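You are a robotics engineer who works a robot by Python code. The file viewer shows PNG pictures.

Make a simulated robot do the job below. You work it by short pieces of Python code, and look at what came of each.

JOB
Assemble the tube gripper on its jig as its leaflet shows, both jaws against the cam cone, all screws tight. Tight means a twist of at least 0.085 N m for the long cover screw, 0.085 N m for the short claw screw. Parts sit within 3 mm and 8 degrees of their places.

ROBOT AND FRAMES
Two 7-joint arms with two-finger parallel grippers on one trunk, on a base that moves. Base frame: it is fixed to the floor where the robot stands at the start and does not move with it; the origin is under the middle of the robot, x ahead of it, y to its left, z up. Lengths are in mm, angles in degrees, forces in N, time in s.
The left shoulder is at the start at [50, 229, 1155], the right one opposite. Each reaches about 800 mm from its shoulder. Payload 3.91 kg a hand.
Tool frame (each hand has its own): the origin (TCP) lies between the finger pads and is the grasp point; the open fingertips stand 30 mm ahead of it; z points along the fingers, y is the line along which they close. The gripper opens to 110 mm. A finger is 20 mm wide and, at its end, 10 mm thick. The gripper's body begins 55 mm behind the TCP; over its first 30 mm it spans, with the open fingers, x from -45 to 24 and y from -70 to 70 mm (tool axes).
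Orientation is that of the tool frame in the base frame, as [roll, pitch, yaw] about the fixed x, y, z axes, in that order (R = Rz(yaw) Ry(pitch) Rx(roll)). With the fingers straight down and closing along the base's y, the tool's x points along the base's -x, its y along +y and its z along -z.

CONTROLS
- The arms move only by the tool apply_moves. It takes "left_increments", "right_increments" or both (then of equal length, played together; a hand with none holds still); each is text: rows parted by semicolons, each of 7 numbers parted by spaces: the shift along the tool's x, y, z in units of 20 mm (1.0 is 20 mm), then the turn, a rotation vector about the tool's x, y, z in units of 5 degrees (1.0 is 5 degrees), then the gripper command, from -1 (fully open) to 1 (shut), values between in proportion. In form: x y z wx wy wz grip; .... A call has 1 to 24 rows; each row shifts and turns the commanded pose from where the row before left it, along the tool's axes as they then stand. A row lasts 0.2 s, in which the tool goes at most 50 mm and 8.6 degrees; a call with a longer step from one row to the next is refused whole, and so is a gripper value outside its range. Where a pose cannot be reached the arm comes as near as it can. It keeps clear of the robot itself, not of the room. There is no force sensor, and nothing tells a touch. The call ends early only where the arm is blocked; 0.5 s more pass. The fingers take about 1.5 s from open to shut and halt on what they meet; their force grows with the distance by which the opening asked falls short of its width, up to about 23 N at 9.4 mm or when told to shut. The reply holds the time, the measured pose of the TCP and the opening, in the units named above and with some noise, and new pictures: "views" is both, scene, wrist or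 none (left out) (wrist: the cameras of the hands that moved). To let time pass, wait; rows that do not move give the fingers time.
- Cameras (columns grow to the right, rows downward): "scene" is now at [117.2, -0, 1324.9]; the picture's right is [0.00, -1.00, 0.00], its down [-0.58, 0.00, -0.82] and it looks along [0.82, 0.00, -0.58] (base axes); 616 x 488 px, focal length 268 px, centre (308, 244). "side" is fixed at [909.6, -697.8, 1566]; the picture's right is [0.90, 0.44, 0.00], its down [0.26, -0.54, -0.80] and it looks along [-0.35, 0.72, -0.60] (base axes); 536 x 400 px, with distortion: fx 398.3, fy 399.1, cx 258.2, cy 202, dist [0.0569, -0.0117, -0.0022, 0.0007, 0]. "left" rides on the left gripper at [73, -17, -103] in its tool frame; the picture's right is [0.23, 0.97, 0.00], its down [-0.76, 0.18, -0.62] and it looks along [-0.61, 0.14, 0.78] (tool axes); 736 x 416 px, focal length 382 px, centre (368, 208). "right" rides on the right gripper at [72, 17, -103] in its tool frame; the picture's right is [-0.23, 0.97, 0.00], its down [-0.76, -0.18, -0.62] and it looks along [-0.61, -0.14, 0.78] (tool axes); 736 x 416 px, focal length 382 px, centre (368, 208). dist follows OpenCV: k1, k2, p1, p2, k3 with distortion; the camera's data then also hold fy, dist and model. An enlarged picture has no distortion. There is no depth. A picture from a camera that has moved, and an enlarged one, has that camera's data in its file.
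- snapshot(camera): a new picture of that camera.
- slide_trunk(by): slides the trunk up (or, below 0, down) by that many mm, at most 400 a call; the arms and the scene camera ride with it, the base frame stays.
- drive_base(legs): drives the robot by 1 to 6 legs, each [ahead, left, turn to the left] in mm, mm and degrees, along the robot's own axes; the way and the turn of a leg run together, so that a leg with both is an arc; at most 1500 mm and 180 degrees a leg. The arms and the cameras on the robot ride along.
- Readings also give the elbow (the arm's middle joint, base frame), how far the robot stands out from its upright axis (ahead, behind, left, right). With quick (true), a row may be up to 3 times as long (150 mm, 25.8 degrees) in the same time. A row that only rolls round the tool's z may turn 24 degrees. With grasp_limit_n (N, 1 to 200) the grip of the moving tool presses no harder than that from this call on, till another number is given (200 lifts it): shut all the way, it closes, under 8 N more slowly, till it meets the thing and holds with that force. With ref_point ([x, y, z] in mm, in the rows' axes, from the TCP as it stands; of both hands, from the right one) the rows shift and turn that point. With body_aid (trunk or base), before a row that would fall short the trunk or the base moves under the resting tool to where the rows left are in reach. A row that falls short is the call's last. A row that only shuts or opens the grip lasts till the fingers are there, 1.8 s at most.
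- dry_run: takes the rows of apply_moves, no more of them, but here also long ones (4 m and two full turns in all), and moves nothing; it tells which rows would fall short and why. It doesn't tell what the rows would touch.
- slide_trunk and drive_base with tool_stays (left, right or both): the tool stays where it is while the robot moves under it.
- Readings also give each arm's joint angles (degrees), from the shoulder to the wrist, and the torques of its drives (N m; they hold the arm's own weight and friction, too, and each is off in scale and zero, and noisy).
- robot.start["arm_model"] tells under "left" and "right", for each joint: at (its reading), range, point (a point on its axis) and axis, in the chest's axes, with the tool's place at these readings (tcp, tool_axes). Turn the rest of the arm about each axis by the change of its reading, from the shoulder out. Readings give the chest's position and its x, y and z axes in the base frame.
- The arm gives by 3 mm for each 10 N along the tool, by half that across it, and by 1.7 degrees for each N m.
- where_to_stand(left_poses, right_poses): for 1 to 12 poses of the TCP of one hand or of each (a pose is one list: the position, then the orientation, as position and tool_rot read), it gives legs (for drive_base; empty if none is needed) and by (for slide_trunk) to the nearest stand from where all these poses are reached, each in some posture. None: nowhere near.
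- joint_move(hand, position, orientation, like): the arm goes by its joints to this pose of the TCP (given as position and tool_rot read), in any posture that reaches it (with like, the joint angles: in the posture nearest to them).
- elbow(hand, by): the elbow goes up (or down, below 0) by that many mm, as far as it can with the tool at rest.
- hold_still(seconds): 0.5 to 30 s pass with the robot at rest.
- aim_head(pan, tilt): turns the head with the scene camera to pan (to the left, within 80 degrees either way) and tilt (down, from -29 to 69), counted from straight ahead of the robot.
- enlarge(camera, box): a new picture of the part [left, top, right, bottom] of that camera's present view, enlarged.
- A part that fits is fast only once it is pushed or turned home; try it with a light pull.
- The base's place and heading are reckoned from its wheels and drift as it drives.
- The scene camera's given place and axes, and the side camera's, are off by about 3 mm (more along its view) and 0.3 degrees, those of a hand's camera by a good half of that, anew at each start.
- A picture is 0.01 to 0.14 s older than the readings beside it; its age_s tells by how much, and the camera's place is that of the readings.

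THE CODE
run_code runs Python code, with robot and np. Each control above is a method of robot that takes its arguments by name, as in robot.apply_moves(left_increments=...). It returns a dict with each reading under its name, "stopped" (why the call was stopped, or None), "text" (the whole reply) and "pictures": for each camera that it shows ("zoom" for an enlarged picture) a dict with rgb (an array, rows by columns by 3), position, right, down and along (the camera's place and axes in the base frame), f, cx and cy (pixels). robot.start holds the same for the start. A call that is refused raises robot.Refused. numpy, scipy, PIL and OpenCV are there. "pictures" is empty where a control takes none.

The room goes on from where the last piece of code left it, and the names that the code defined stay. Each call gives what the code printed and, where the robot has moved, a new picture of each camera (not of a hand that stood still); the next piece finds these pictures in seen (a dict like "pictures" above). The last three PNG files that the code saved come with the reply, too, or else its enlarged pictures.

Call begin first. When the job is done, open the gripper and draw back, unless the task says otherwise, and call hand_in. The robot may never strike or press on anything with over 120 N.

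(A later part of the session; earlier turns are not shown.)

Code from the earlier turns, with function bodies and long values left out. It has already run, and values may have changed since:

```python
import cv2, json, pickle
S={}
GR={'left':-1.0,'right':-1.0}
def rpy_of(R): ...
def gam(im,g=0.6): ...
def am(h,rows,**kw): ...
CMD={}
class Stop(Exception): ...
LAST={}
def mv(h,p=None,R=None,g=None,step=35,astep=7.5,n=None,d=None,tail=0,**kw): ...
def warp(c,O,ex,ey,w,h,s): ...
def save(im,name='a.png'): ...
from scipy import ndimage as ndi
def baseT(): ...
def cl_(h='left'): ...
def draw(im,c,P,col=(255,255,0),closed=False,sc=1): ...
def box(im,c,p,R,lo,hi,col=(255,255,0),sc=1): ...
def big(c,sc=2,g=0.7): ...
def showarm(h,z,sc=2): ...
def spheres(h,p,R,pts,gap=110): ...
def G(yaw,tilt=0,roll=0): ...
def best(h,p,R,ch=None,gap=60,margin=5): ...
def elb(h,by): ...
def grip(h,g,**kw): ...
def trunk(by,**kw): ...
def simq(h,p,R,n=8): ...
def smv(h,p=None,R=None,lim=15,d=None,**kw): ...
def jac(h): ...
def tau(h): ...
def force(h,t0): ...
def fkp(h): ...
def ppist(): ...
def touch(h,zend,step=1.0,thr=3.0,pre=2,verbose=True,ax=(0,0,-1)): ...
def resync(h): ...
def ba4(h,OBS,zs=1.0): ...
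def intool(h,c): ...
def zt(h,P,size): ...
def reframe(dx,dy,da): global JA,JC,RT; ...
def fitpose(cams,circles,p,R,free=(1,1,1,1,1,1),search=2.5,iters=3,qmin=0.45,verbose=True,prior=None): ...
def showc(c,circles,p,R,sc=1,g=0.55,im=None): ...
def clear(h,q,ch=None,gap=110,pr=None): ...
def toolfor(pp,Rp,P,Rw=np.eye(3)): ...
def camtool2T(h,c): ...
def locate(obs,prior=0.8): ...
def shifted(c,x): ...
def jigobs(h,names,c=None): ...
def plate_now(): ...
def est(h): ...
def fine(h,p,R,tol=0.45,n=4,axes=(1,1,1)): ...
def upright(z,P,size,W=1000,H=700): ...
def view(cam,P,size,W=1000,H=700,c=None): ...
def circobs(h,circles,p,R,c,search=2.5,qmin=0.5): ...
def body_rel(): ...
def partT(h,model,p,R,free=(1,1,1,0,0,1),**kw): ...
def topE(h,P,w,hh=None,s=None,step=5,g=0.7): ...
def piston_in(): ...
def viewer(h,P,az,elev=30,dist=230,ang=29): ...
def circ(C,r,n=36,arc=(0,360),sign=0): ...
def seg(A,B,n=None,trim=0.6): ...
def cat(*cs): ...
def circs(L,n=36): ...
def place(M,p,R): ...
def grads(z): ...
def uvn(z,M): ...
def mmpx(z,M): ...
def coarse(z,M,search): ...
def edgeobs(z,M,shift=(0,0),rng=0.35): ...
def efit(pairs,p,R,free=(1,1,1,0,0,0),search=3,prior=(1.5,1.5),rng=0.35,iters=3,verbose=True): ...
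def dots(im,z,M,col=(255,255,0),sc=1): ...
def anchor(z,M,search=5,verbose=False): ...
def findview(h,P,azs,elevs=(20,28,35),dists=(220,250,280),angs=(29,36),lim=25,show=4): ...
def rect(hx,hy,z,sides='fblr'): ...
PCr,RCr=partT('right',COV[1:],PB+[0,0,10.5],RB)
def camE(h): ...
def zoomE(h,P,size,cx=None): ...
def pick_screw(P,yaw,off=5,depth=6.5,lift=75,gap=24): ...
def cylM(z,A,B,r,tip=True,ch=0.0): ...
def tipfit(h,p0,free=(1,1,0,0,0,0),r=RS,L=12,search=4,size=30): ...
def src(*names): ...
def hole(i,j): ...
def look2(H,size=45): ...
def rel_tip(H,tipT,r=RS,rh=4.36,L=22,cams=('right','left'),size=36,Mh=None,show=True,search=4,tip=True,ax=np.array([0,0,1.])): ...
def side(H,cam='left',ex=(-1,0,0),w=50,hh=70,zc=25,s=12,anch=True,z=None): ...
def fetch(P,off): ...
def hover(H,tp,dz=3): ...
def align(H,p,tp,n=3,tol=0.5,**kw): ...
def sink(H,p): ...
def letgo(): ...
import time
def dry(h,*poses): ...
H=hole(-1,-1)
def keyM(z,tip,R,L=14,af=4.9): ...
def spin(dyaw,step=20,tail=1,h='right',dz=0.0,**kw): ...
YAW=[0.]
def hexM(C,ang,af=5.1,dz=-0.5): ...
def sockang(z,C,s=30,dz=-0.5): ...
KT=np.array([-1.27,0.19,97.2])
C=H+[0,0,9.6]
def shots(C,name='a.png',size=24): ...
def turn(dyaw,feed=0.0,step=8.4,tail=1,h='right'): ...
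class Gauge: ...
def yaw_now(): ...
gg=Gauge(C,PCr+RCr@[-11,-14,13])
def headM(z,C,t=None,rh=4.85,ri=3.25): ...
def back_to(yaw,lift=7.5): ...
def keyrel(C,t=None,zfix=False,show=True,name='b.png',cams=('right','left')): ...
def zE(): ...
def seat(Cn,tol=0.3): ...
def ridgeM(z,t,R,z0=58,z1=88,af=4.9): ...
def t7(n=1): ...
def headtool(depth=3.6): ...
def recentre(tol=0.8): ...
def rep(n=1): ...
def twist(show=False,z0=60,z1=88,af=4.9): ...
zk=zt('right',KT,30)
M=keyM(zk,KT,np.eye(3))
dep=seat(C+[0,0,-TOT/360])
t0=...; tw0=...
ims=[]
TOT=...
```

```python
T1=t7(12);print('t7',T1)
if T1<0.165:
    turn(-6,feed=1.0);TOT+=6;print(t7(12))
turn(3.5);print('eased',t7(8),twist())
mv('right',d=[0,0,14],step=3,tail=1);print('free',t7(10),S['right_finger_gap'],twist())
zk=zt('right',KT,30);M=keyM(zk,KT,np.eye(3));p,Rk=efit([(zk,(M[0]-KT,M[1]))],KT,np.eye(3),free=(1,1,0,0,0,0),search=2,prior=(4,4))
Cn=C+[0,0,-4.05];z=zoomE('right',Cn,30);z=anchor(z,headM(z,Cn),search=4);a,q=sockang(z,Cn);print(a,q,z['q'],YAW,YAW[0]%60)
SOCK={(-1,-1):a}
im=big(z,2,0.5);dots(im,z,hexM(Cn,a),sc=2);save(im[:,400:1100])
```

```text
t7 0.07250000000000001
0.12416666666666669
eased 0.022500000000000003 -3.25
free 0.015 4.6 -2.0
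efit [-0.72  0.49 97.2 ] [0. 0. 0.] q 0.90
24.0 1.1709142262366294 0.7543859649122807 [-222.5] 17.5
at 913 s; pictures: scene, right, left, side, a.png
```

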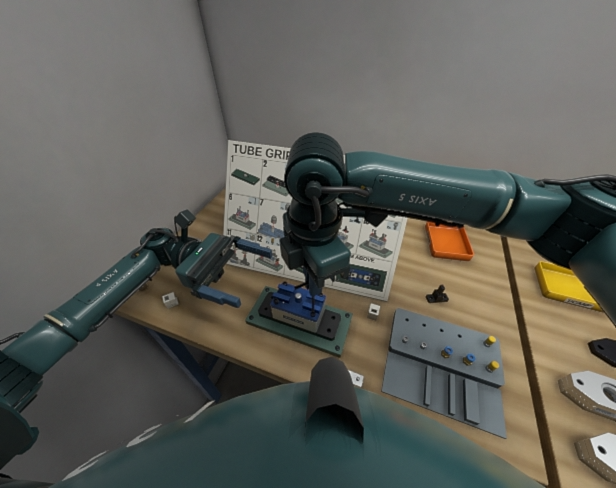

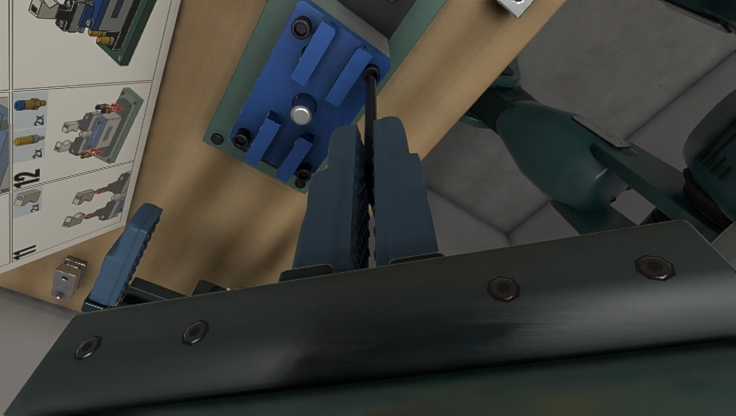

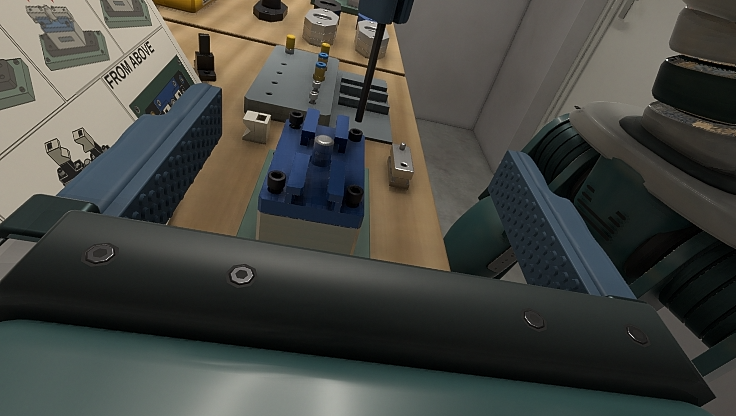

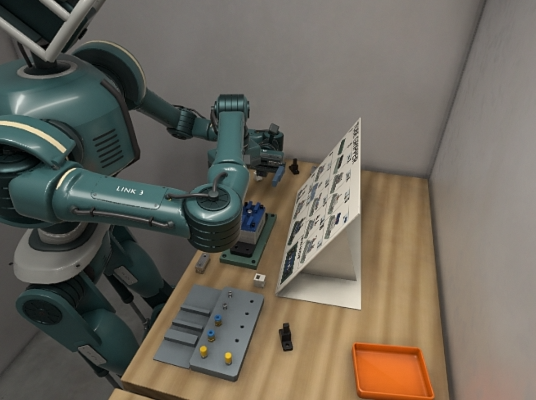

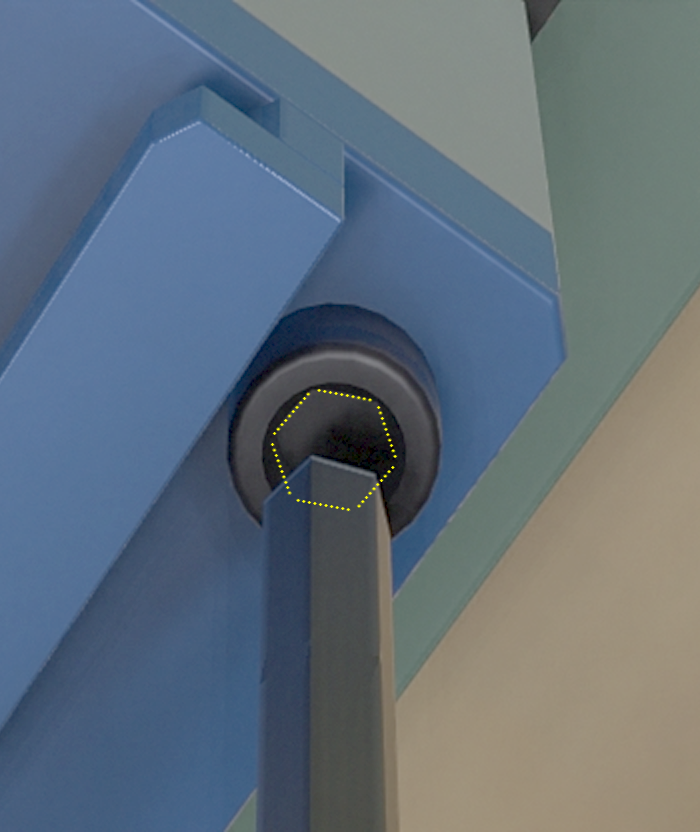

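```python
def refitKT():
    global KT
    zk=zt('right',KT,30);M=keyM(zk,KT,np.eye(3));p,Rk=efit([(zk,(M[0]-KT,M[1]))],KT,np.eye(3),free=(1,1,0,0,0,0),search=2,prior=(4,4),verbose=False)
    if LAST['q']>0.6: KT=p
    return LAST['q']
def goto_screw(Cn,yaw=60,zsafe=22):
    pe,Re=est('right');t=pe+Re@KT
    if t[2]<Cn[2]+zsafe: mv('right',d=[0,0,Cn[2]+zsafe-t[2]],step=10)
    spin(yaw-YAW[0],step=23,tail=0);R=G(YAW[0])
    smv('right',Cn+[0,0,zsafe]-R@KT,R,step=20)
    fine('right',Cn+[0,0,zsafe-4]-R@KT,R,tol=0.8,n=2);refitKT()
def aim_hex(Cn,ymax=80):
    z=zoomE('right',Cn,30);z=anchor(z,headM(z,Cn),search=4);a,q=sockang(z,Cn)
    im=big(z,2,0.5);dots(im,z,hexM(Cn,a),sc=2);LAST['hex']=im[150:700,500:1000]
    y=ymax-((ymax-a)%60);print('socket angle',a,'q %.2f %.2f'%(q,z['q']),'start yaw',y);R0=CMD['right'][1]
    spin(y-YAW[0]-yaw_now(),step=23,tail=0);mv('right',d=(R0-CMD['right'][1])@KT,tail=1);return a
def seat2(Cn):
    for k in range(3):
        dep=seat(Cn)
        if dep>2.4: return dep
        save(shots(Cn,None),'c.png')
        # a small turn to and fro under the light load may drop it in
        turn(-5);turn(8);turn(-3);dep=Cn[2]-(zE()+LAST['off']);print('after wiggle',dep)
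        if dep>1.2:
            touch('right',4,step=0.75,thr=3,verbose=False);dep=Cn[2]-(zE()+LAST['off'])
            if dep>2.4: return dep
        mv('right',d=[0,0,13],step=5)
    raise Stop()
def rundown(C,gg,tot=0,stop=1400,thr=0.11,ymin=-228):
    while True:
        while YAW[0]>ymin+3:
            a=min(60 if tot<stop-40 else 20,YAW[0]-ymin);turn(-a,feed=1.0);tot+=a;T=t7(2);h_=gg.read(guess=gg.h-a/360);e=recentre()
            LOG.append((tot,h_,T))
            if T>thr:
                T=t7(3);print('tot %d h %.2f t7 %.3f %.3f'%(tot,h_,LOG[-1][2],T))
                if T>thr*0.7: return tot
            if tot>stop+200: print('no rise');return tot
        print('tot %d h %.2f q %.2f t7 %.3f'%(tot,h_,gg.q,T),'off',np.round(e[:2],1),'depth %.1f'%(C[2]+h_-zE()-LAST['off']))
        if abs(h_+tot/360)>0.6: print('head does not follow');raise Stop()
        back_to(YAW[0]+300,lift=14);refitKT();seat2(C+[0,0,h_])
LOG=[]
H=hole(1,1);C=H+[0,0,9.6]
goto_screw(C);print(KT);aim_hex(C);save(LAST['hex'],'c.png')
gg=Gauge(C,PCr+RCr@[11,47,13],M0=None);print(gg.z0['q'],gg.read())
dep=seat2(C)
```

```text
right p [  22.8    37.19 1063.3 ] err [2.53 0.57 3.97] rerr [-0.24 -0.21  0.15] gap 4.6 j [  89    0  -83   80  -92   97 -144] elb [  31. -259. 1220.] t 918.1 
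fine right err [ 0.76 -0.53  0.68] [ 0.34  0.02 -0.33]
[-0.95  0.35 97.2 ]
socket angle 59.0 q 1.43 0.79 start yaw 59.0
0.8873239436619719 -0.012236085077915959
seat True depth 3.1
at 928 s; pictures: scene, right, left, side, c.png, b.png, a.png
```

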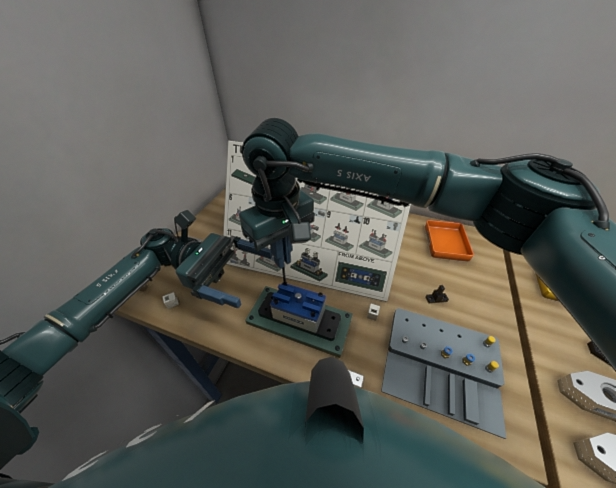

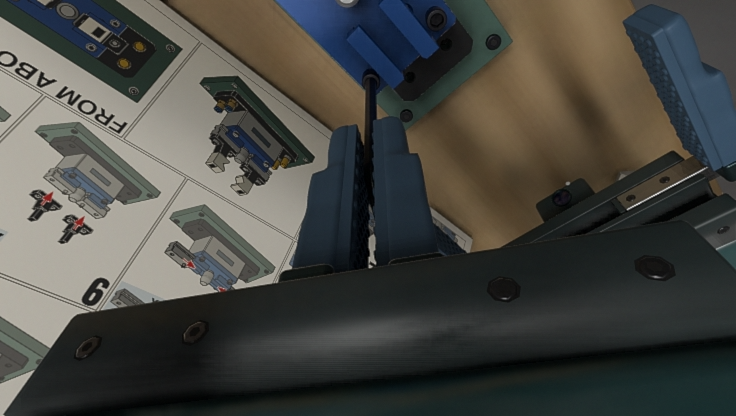

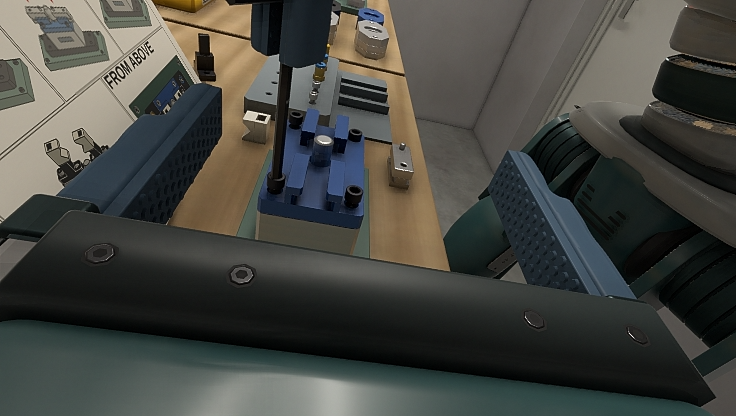

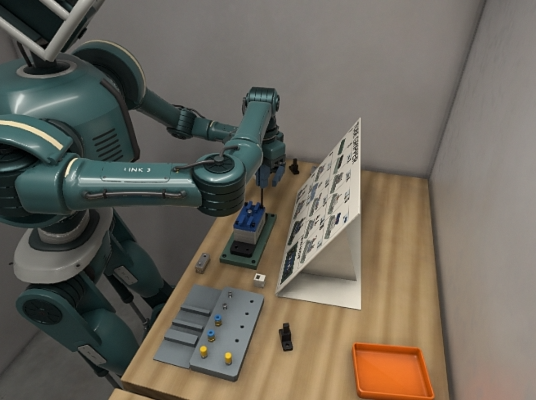

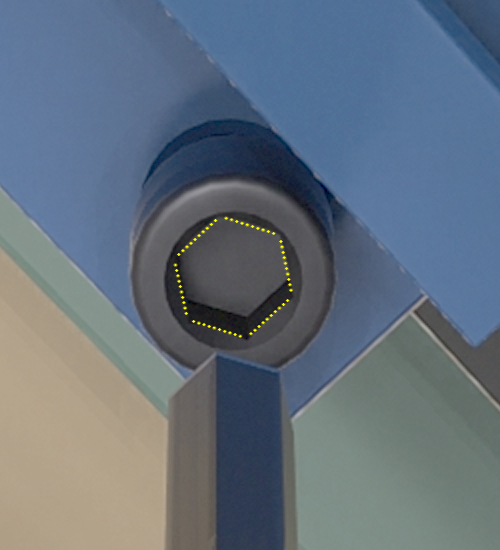

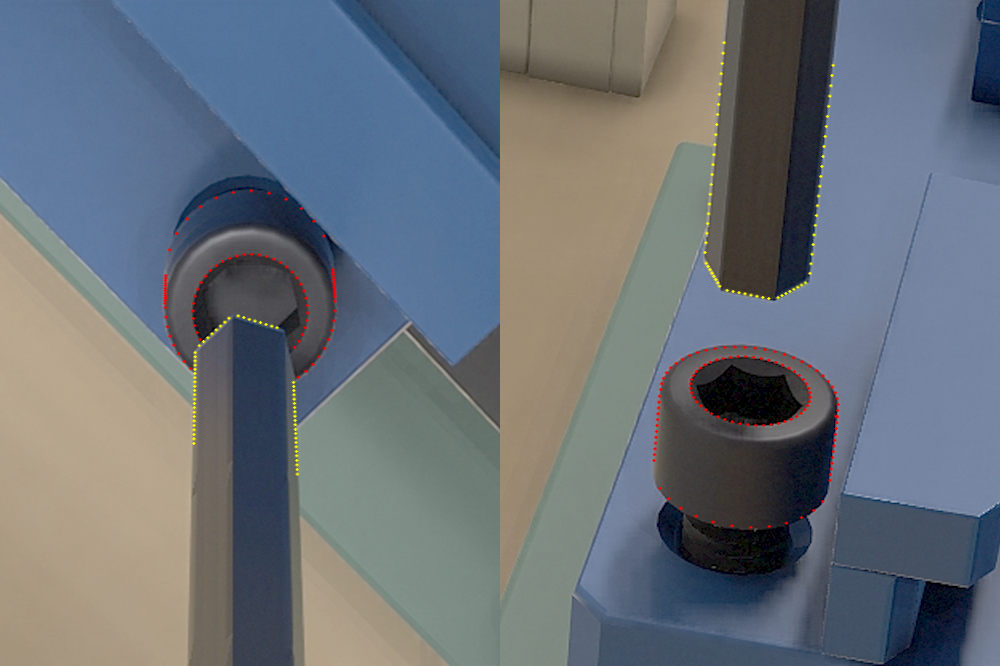

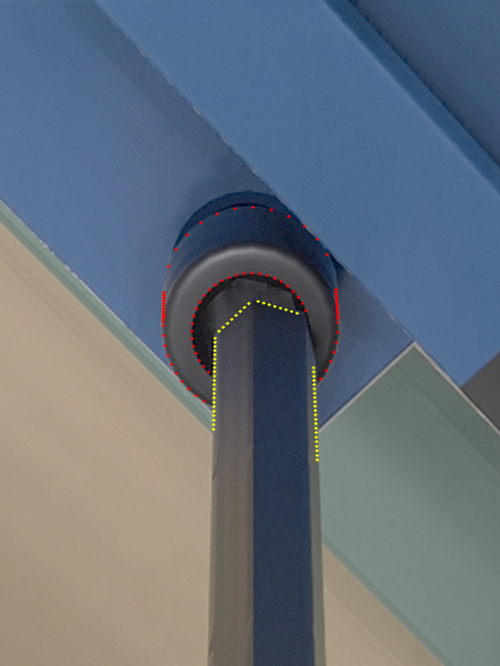

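```python
tt=time.time()
TOT=rundown(C,gg);print(TOT,YAW,time.time()-tt)
print([(int(a),round(b,2),round(c,2)) for a,b,c in LOG[-8:]])
save(gg.img(200),'c.png')
```

```text
tot 287 h -0.80 q 0.85 t7 0.060 off [-0.6  0.5] depth 3.2
seat True depth 1.1
after wiggle 2.6313358421353996
tot 587 h -1.62 q 0.86 t7 0.000 off [-0.1 -0.2] depth 4.1
seat True depth 3.8
tot 887 h -2.45 q 0.87 t7 0.045 off [-0.1  0. ] depth 4.0
seat True depth 3.5
tot 1187 h -3.24 q 0.87 t7 0.045 off [0.7 0.1] depth 4.6
seat True depth 3.5
tot 1447 h -3.85 t7 0.150 0.107
1447.3335420368494 [-188.0] 287.1083483695984
[(1187, np.float64(-3.24), 0.04), (1247, np.float64(-3.42), 0.04), (1307, np.float64(-3.59), 0.02), (1367, np.float64(-3.78), 0.03), (1387, np.float64(-3.83), 0.02), (1407, np.float64(-3.85), 0.03), (1427, np.float64(-3.86), 0.04), (1447, np.float64(-3.85), 0.15)]
at 1041 s; pictures: scene, right, left, side, b.png, a.png, c.png
```

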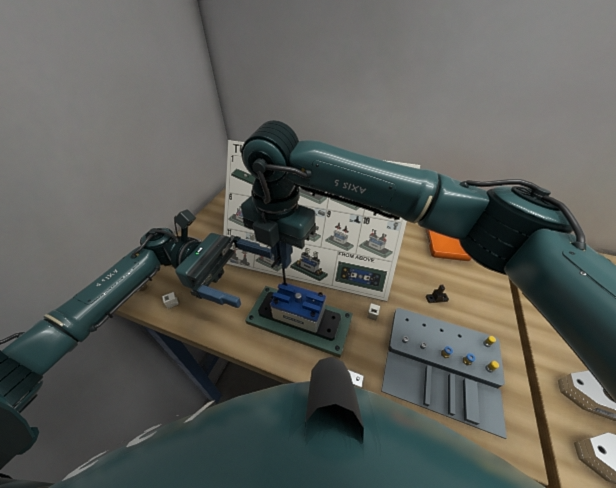

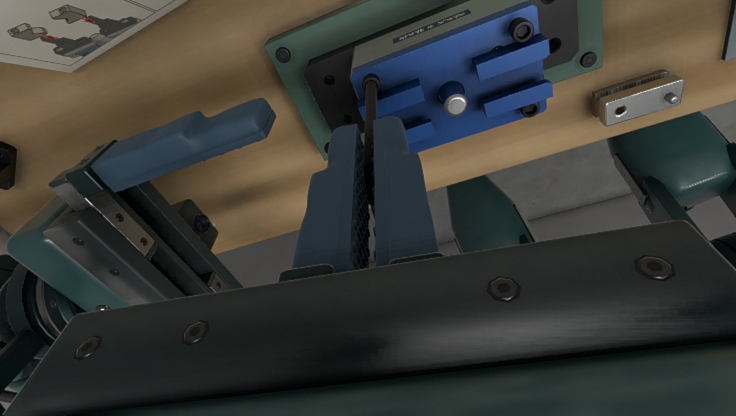

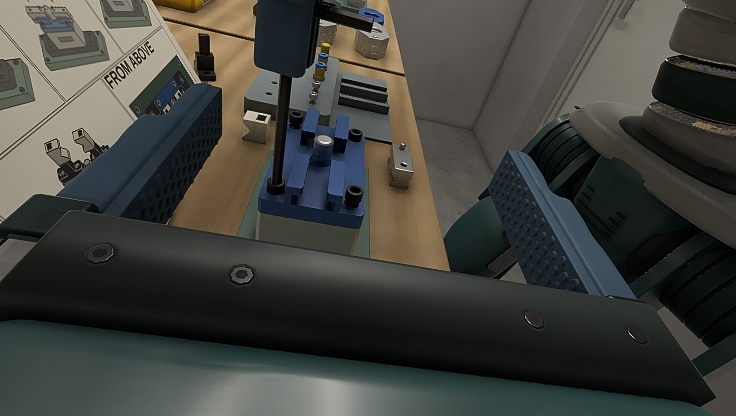

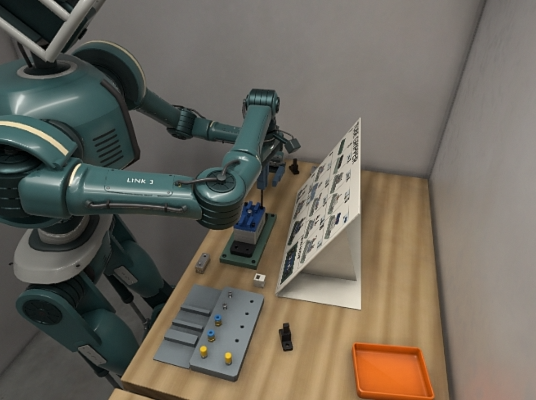

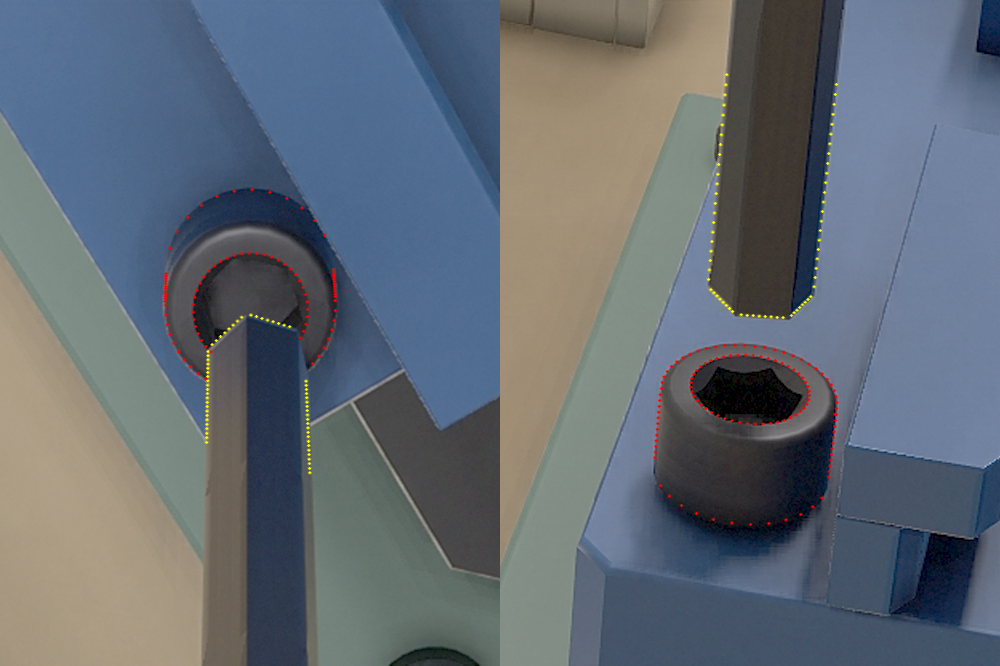

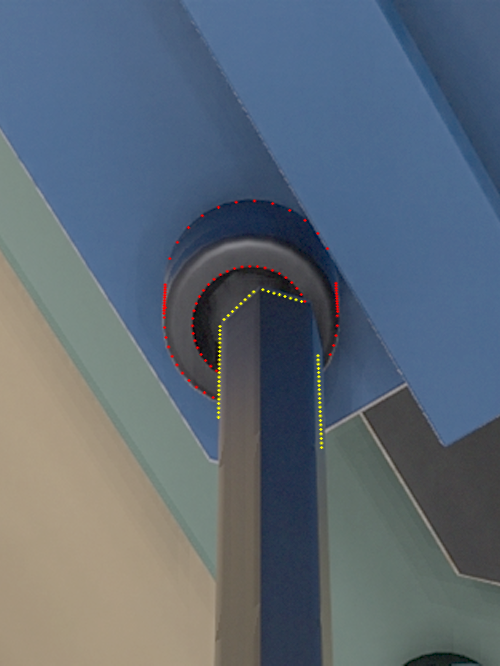

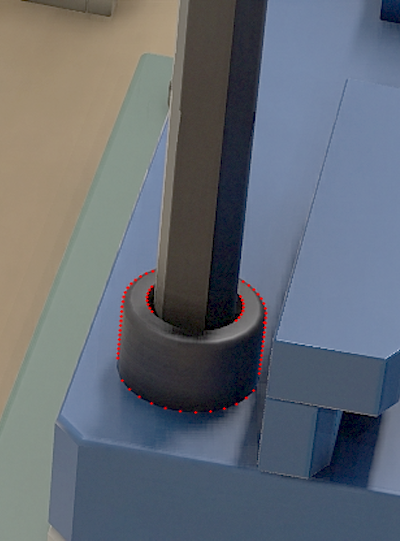

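```python
def t7s(n):
    v=[tau('right')[6]]
    for i in range(n-1): am('right',[[0]*6+[GR['right']]]);v.append(tau('right')[6])
    return np.array(v)
def tighten(goal=0.19,step=6,ymin=-238,nmax=12):
    for k in range(nmax):
        if YAW[0]-step<ymin: print('end of stroke');return False
        turn(-step,feed=1.0);v=t7s(6);tw=twist()
        print('yaw %.0f t7 %.3f'%(YAW[0],v.mean()),np.round(v,2),'twist %.1f tilt %.1f gap'%(tw,LAST['tilt']),S['right_finger_gap'])
        if v.mean()>goal or tw<-13 or S['right_finger_gap']>6: return True
    return False
print(t7s(6));print(twist())
tighten()
save(LAST['twim'])
```

```text
[0.08 0.04 0.06 0.06 0.08 0.06]
-7.5
yaw -194 t7 0.078 [0.14 0.11 0.06 0.05 0.07 0.04] twist -7.5 tilt 0.4 gap 4.6
yaw -200 t7 0.118 [0.17 0.11 0.1  0.13 0.12 0.08] twist -4.0 tilt 0.4 gap 4.6
yaw -206 t7 0.112 [0.13 0.15 0.1  0.1  0.1  0.09] twist -5.2 tilt 0.6 gap 4.6
yaw -212 t7 0.143 [0.19 0.2  0.16 0.12 0.09 0.1 ] twist -5.2 tilt 0.6 gap 4.6
yaw -218 t7 0.127 [0.07 0.17 0.15 0.15 0.13 0.09] twist -6.2 tilt 0.8 gap 4.6
yaw -224 t7 0.177 [0.24 0.17 0.17 0.13 0.18 0.17] twist -6.8 tilt 0.6 gap 4.7
yaw -230 t7 0.185 [0.23 0.22 0.19 0.13 0.16 0.18] twist -6.8 tilt 0.6 gap 4.7
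yaw -236 t7 0.192 [0.2  0.22 0.21 0.13 0.23 0.16] twist -6.8 tilt 0.4 gap 4.7
at 1059 s; pictures: scene, right, left, side, a.png
```

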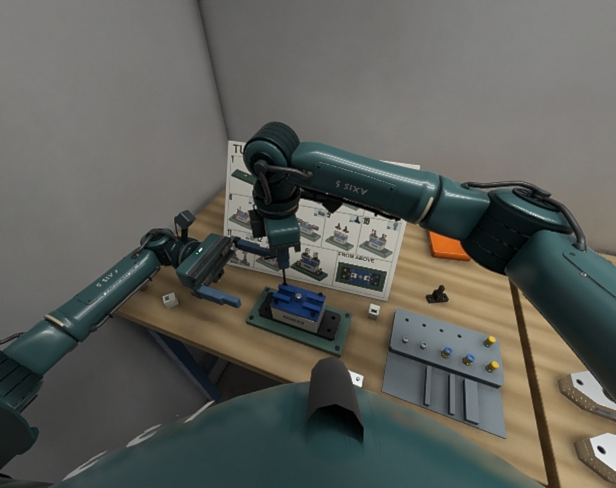

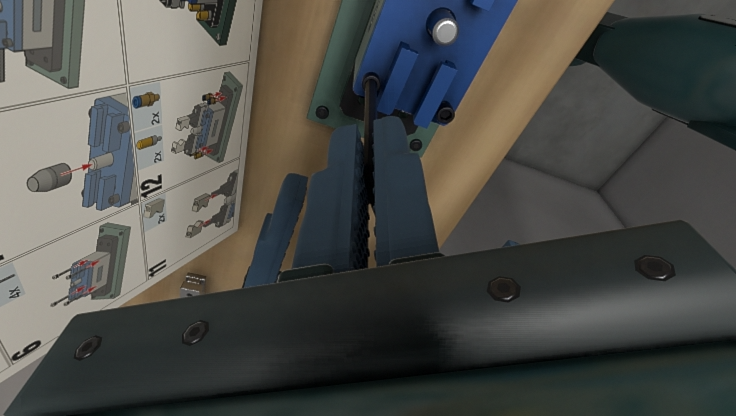

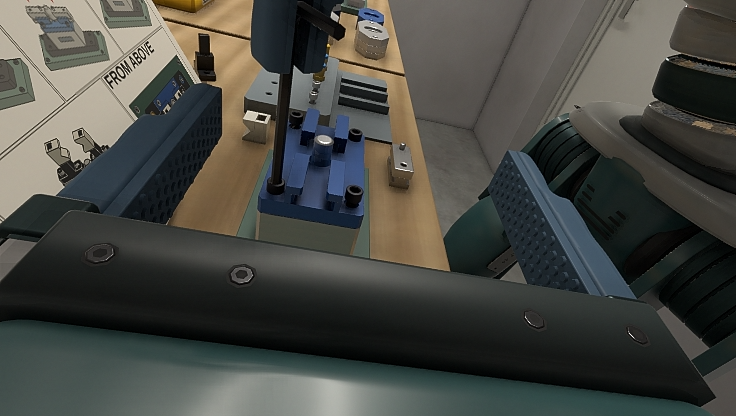

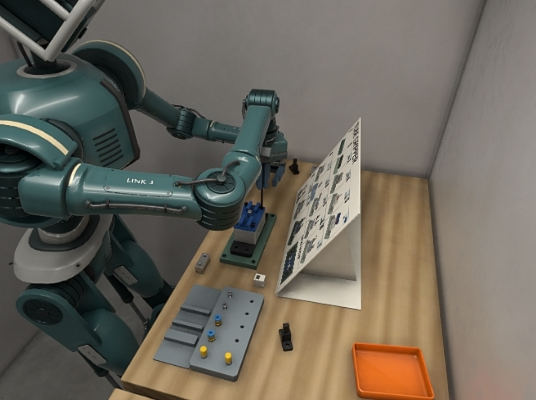

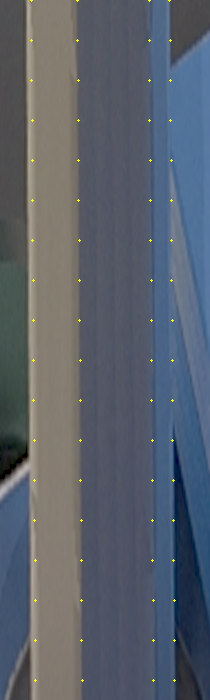

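```python
def finish():
    v=t7s(12);print('settled %.3f'%v.mean());turn(5);print('eased %.3f'%t7(5))
    mv('right',d=[0,0,15],step=3,tail=1);print('free %.3f'%t7(8),'gap',S['right_finger_gap'],'twist',twist());refitKT();print(KT);return v.mean()
TQ={}
TQ[(1,1)]=finish()
H=hole(1,-1);C=H+[0,0,9.6]
goto_screw(C);print(KT);aim_hex(C);save(LAST['hex'],'c.png')
gg=Gauge(C,PCr+RCr@[11,-14,13],M0=None);print(gg.z0['q'],gg.read())
dep=seat2(C);LOG=[]
TOT=rundown(C,gg);print(TOT,YAW)
print([(int(a),round(float(b),2),round(c,2)) for a,b,c in LOG[-8:]])
save(gg.img(200),'a.png');save(gg.img(200),'b.png')
```

```text
settled 0.152
eased 0.018
free 0.020 gap 4.6 twist -3.0
[-1.49  0.18 97.2 ]
right p [  25.16  -39.53 1066.4 ] err [4.06 0.02 7.07] rerr [-0.14 -0.04  0.15] gap 4.6 j [  89   14  -82   97  -90   98 -142] elb [  48. -335. 1216.] t 1072.7 
fine right err [ 0.99 -0.07 -0.19] [-0.23 -0.08 -0.29]
[-1.77  0.22 97.2 ]
socket angle 58.5 q 1.53 0.77 start yaw 58.5
0.6285714285714286 0.006492207901828806
seat True depth 4.1
tot 286 h -0.73 q 0.70 t7 0.025 off [-0.2 -0. ] depth 4.1
seat True depth 3.4
tot 586 h -1.56 q 0.77 t7 0.035 off [-0.1 -0.5] depth 3.5
seat True depth 3.7
tot 886 h -2.34 q 0.73 t7 -0.015 off [-0.9 -0. ] depth 3.1
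seat True depth 3.5
tot 1186 h -3.17 q 0.79 t7 0.005 off [-1.2 -0.2] depth 3.0
seat True depth 3.6
tot 1466 h -3.91 t7 0.115 0.090
1466.790903963623 [-208.0]
[(1246, -3.51, 0.04), (1306, -3.61, 0.05), (1366, -3.84, 0.05), (1386, -3.88, 0.06), (1406, -3.92, 0.0), (1426, -3.92, 0.07), (1446, -3.88, 0.07), (1466, -3.91, 0.11)]
at 1195 s; pictures: scene, right, left, side, c.png, a.png, b.png
```

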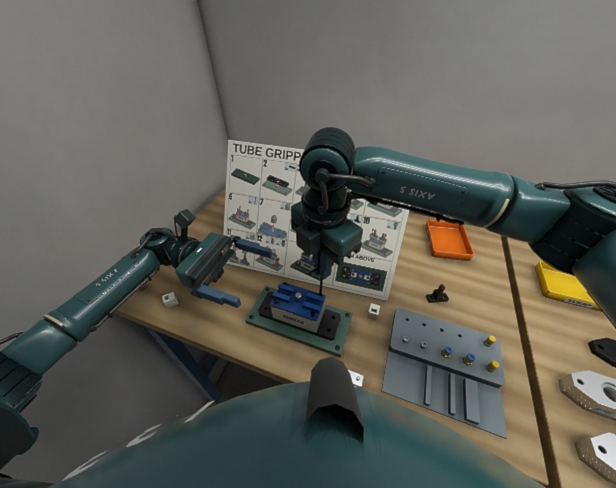

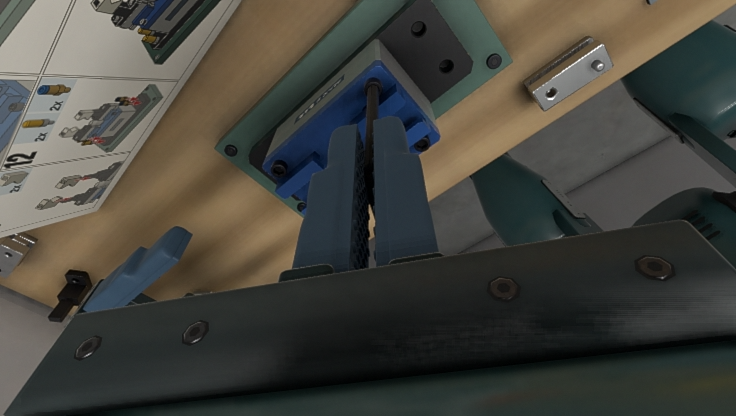

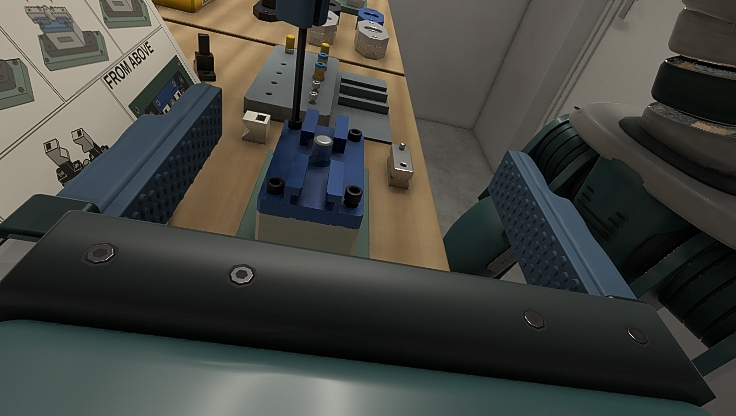

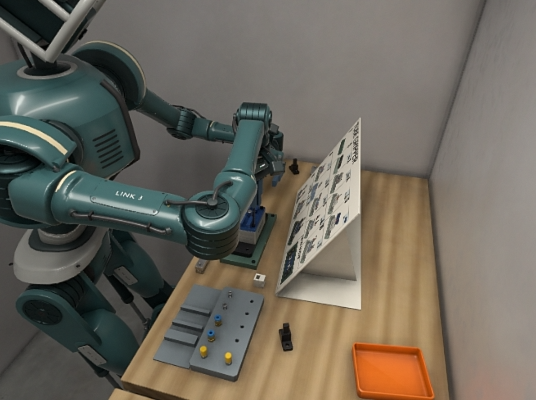

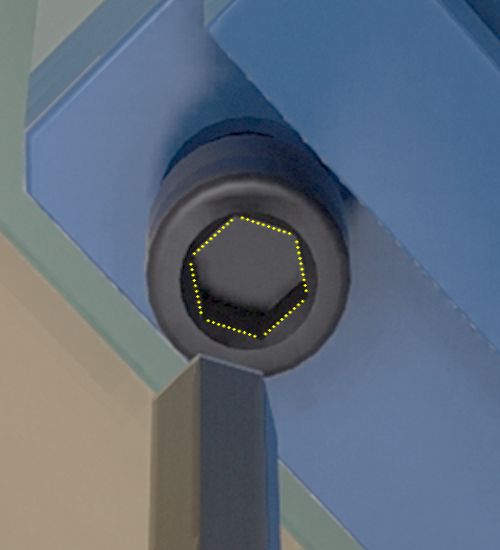

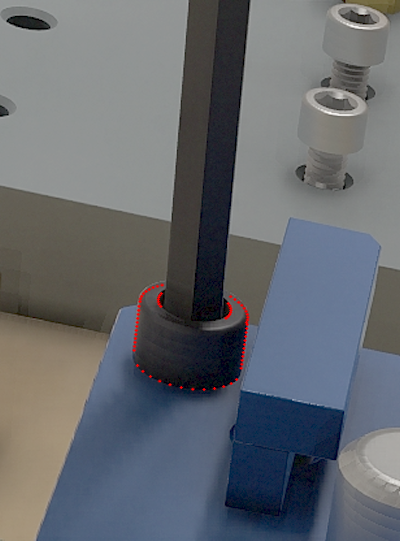

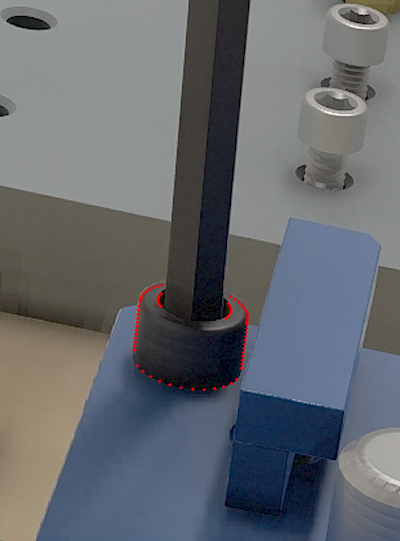

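```python
def retighten(Cn,goal=0.2):
    goto_screw(Cn,yaw=20);aim_hex(Cn,ymax=40);seat2(Cn)
    print('off',LAST['off']+KT[2]);ok=tighten(goal=goal,nmax=16);return ok
turn(4);mv('right',d=[0,0,15],step=3)
ok=retighten(C+[0,0,-3.95]);print(ok)
TQ[(1,-1)]=finish()
save(LAST['hex'],'c.png')
```

```text
right p [  19.68  -39.57 1065.1 ] err [2.32 0.29 9.72] rerr [-0.19 -0.07  0.35] gap 4.6 j [  88   14  -81   98  -91   98 -101] elb [  49. -336. 1213.] t 1200.3 
fine right err [0.82 0.49 0.34] [ 0.31  0.25 -0.31]
socket angle 38.5 q 1.39 0.85 start yaw 38.5
seat True depth 0.3
after wiggle 1.0863933380037452
seat True depth 3.3
off 0.7732628175313181
yaw 33 t7 0.063 [0.06 0.05 0.07 0.08 0.05 0.07] twist -3.2 tilt 0.4 gap 4.6
yaw 27 t7 0.122 [0.16 0.15 0.11 0.11 0.08 0.12] twist -5.0 tilt 0.6 gap 4.6
yaw 21 t7 0.125 [0.19 0.11 0.1  0.14 0.11 0.1 ] twist -5.5 tilt 0.4 gap 4.6
yaw 15 t7 0.140 [0.19 0.16 0.15 0.12 0.1  0.12] twist -6.8 tilt 0.6 gap 4.7
yaw 9 t7 0.190 [0.24 0.2  0.17 0.17 0.15 0.21] twist -7.5 tilt 0.6 gap 4.7
yaw 3 t7 0.178 [0.21 0.13 0.15 0.2  0.2  0.18] twist -8.8 tilt 0.8 gap 4.7
yaw -3 t7 0.227 [0.18 0.27 0.23 0.27 0.2  0.21] twist -10.5 tilt 1.0 gap 4.7
True
settled 0.182
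eased 0.016
free 0.021 gap 4.5 twist -3.0
[-4.84  0.26 97.2 ]
at 1242 s; pictures: scene, right, left, side, b.png, a.png, c.png
```

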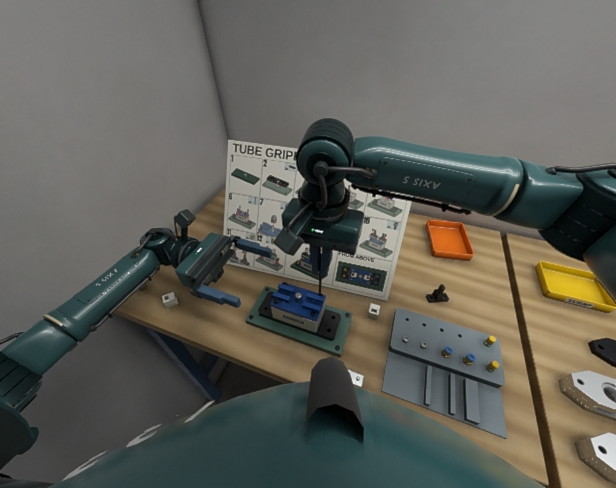

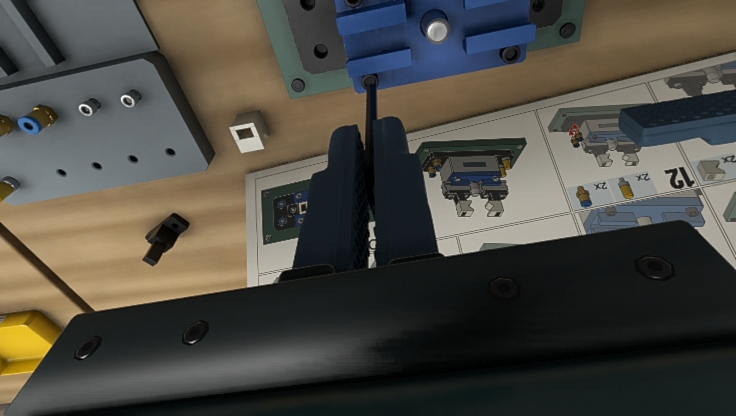

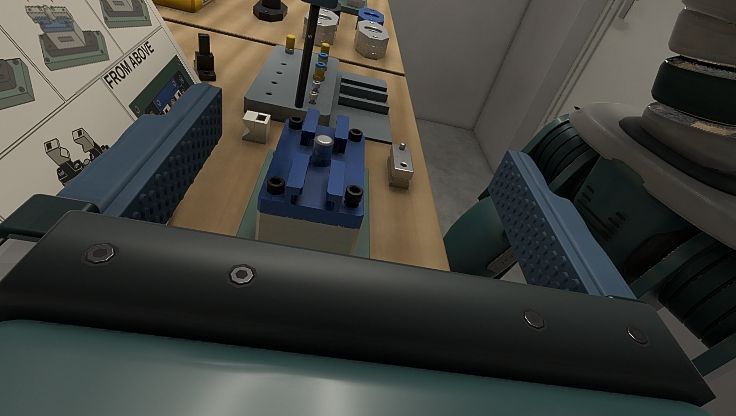

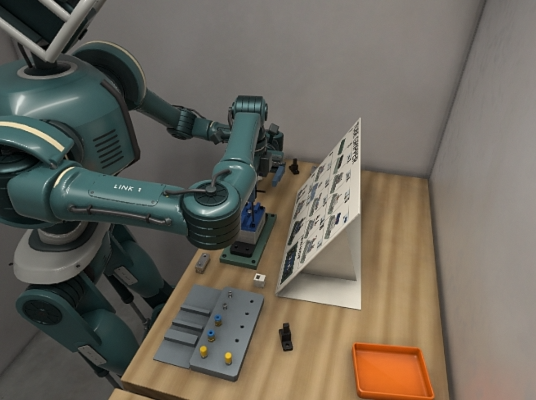

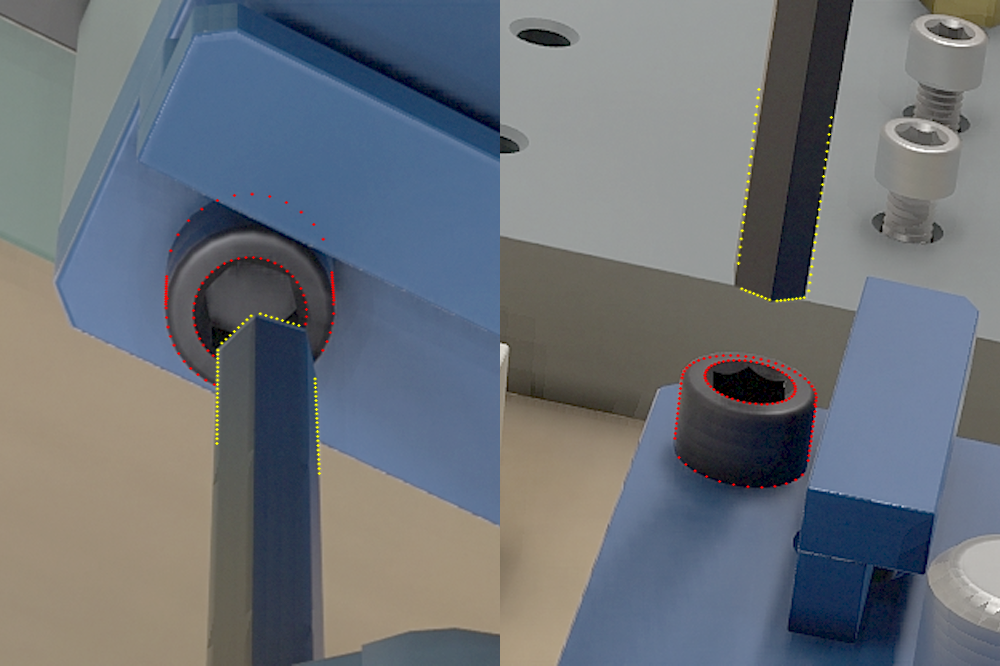

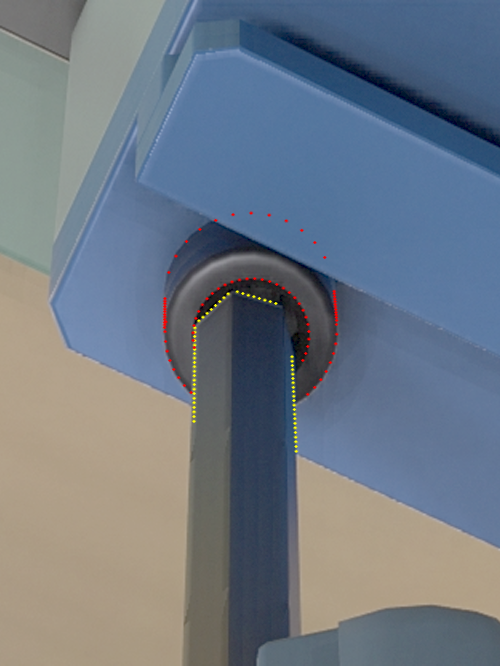

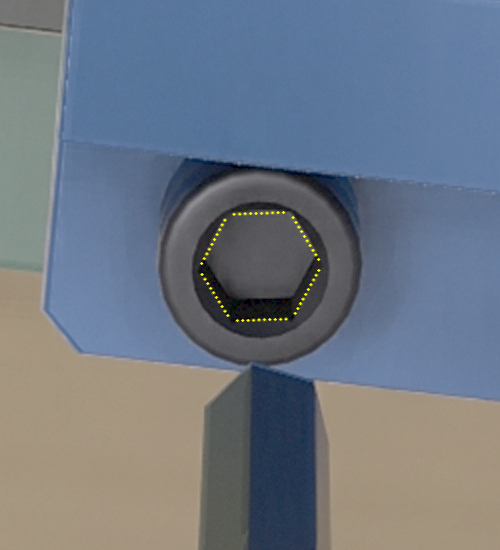

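```python
H=hole(-1,1);C=H+[0,0,9.6]
goto_screw(C);print(KT);aim_hex(C);save(LAST['hex'],'c.png')
gg=Gauge(C,PCr+RCr@[-11,47,13],M0=None);print(gg.z0['q'],gg.read())
dep=seat2(C);LOG=[]
TOT=rundown(C,gg);print(TOT,YAW)
print([(int(a),round(float(b),2),round(c,2)) for a,b,c in LOG[-8:]])
save(gg.img(200),'a.png');save(gg.img(200),'b.png')
```

```text
right p [ -22.45   33.47 1067.7 ] err [2.   0.5  8.37] rerr [-0.32 -0.16  0.45] gap 4.5 j [  89    0  -82   88  -91   98 -136] elb [  32. -257. 1217.] t 1245.6 
fine right err [ 0.64 -0.44  0.09] [ 0.12 -0.02 -0.06]
[-4.4   0.16 97.2 ]
socket angle 58.0 q 1.34 0.62 start yaw 58.0
0.9 0.010081718089736569
seat True depth 3.5
tot 286 h -0.80 q 0.99 t7 0.060 off [ 0.  -0.1] depth 3.5
seat True depth 3.7
tot 586 h -1.61 q 0.96 t7 -0.025 off [-0.1 -0.5] depth 3.7
seat True depth 4.4
tot 886 h -2.43 q 0.96 t7 0.070 off [-0.4 -0. ] depth 4.4
seat True depth 0.5
after wiggle 0.5960159267847303
seat False depth 5.4
tot 1186 h -3.27 q 0.92 t7 -0.010 off [-1.8 -0.6] depth 5.1
seat True depth 3.9
tot 1486 h -3.88 t7 0.205 0.167
1486.0585906142283 [-228.0]
[(1306, -3.55, 0.04), (1366, -3.78, 0.04), (1386, -3.8, 0.06), (1406, -3.85, 0.01), (1426, -3.85, 0.04), (1446, -3.84, 0.09), (1466, -3.84, 0.1), (1486, -3.88, 0.21)]
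at 1383 s; pictures: scene, right, left, side, c.png, a.png, b.png
```

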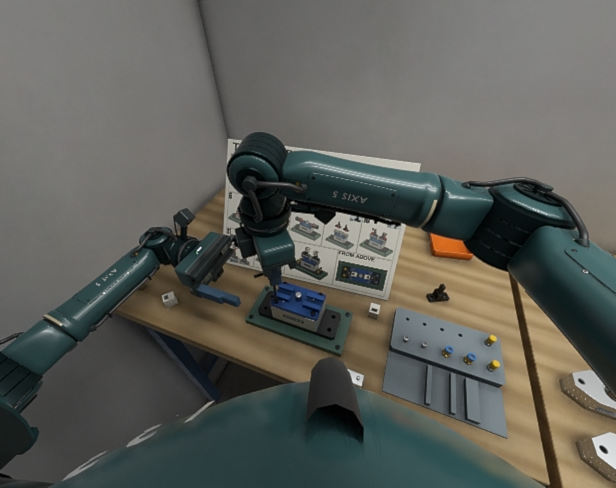

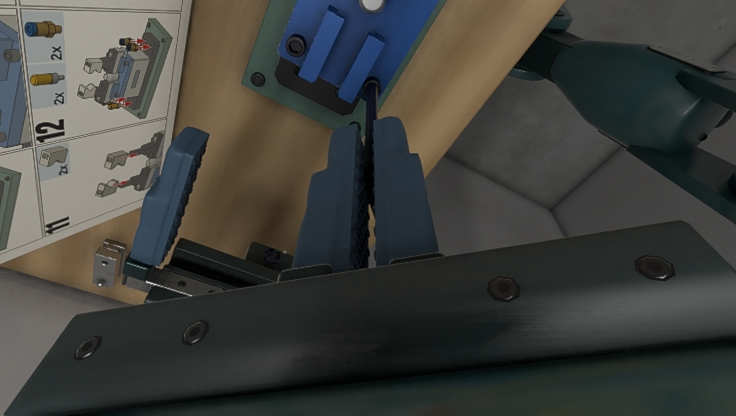

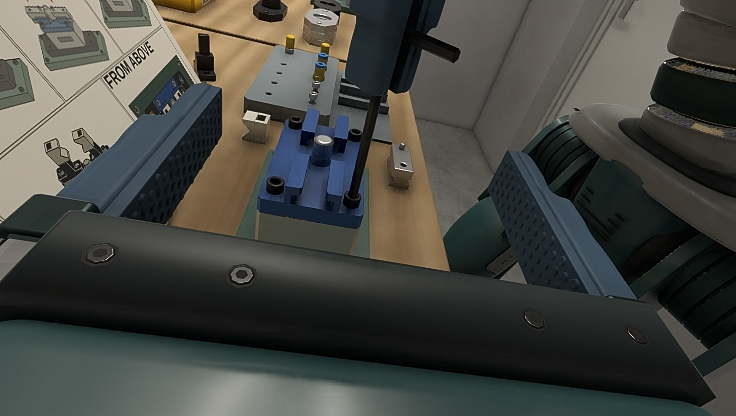

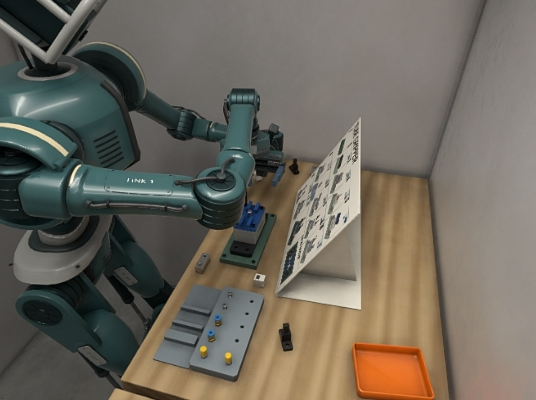

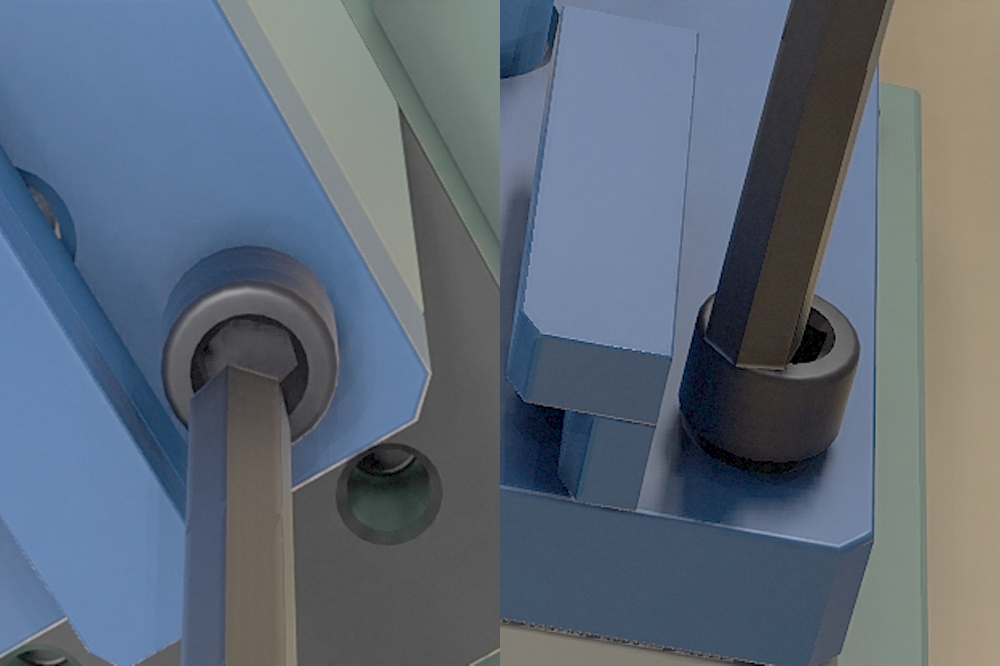

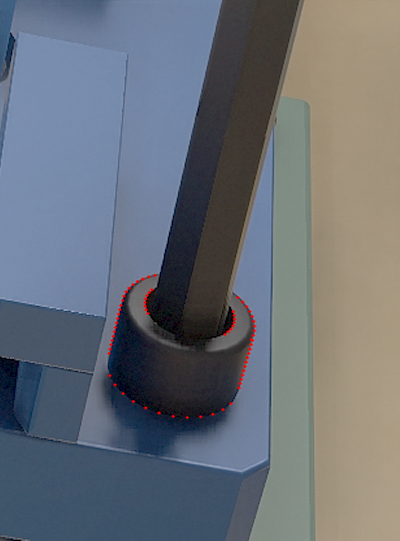

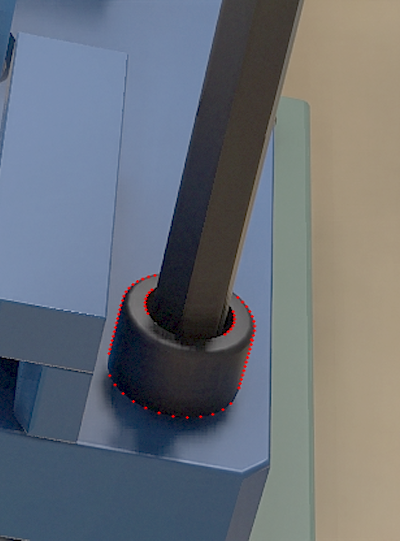

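```python
TQ[(-1,1)]=finish()
spin(-180-YAW[0],step=23);resync('right')
smv('right',[0,-10,1050],G(-180),step=15);fine('right',[0,-10,1050],G(-180),tol=0.8,n=2)
pr,Rr=est('right');zl=zoomE('left',pr-[0,0,55],110)
zl=anchor(zl,cat(*[headM(zl,hole(i,-1)+[0,0,5.6]) for i in (-1,1)]),search=4);print(zl['shift'],zl['q'])
save(side(pr-[0,0,100],z=zl,w=90,hh=110,zc=45,s=9));print(pr,rpy_of(Rr),KT)
```

```text
settled 0.136
eased 0.016
free 0.013 gap 4.5 twist -1.75
[-4.1   0.14 97.2 ]
right p [   0.95   -9.04 1052.2 ] err [0.95 0.96 2.2 ] rerr [-0.2  -0.3   0.45] gap 4.5 j [ 85   8 -80  95 -94 100 102] elb [  42. -302. 1191.] t 1394.2 
fine right err [-0.53  0.58 -0.34] [-0.23 -0.25 -0.12]
[1.1  1.58 0.95] 0.38596491228070173
[  -0.53   -9.42 1049.66] [179.77  -0.25  -0.12] [-4.1   0.14 97.2 ]
at 1395 s; pictures: scene, right, left, side, a.png
```

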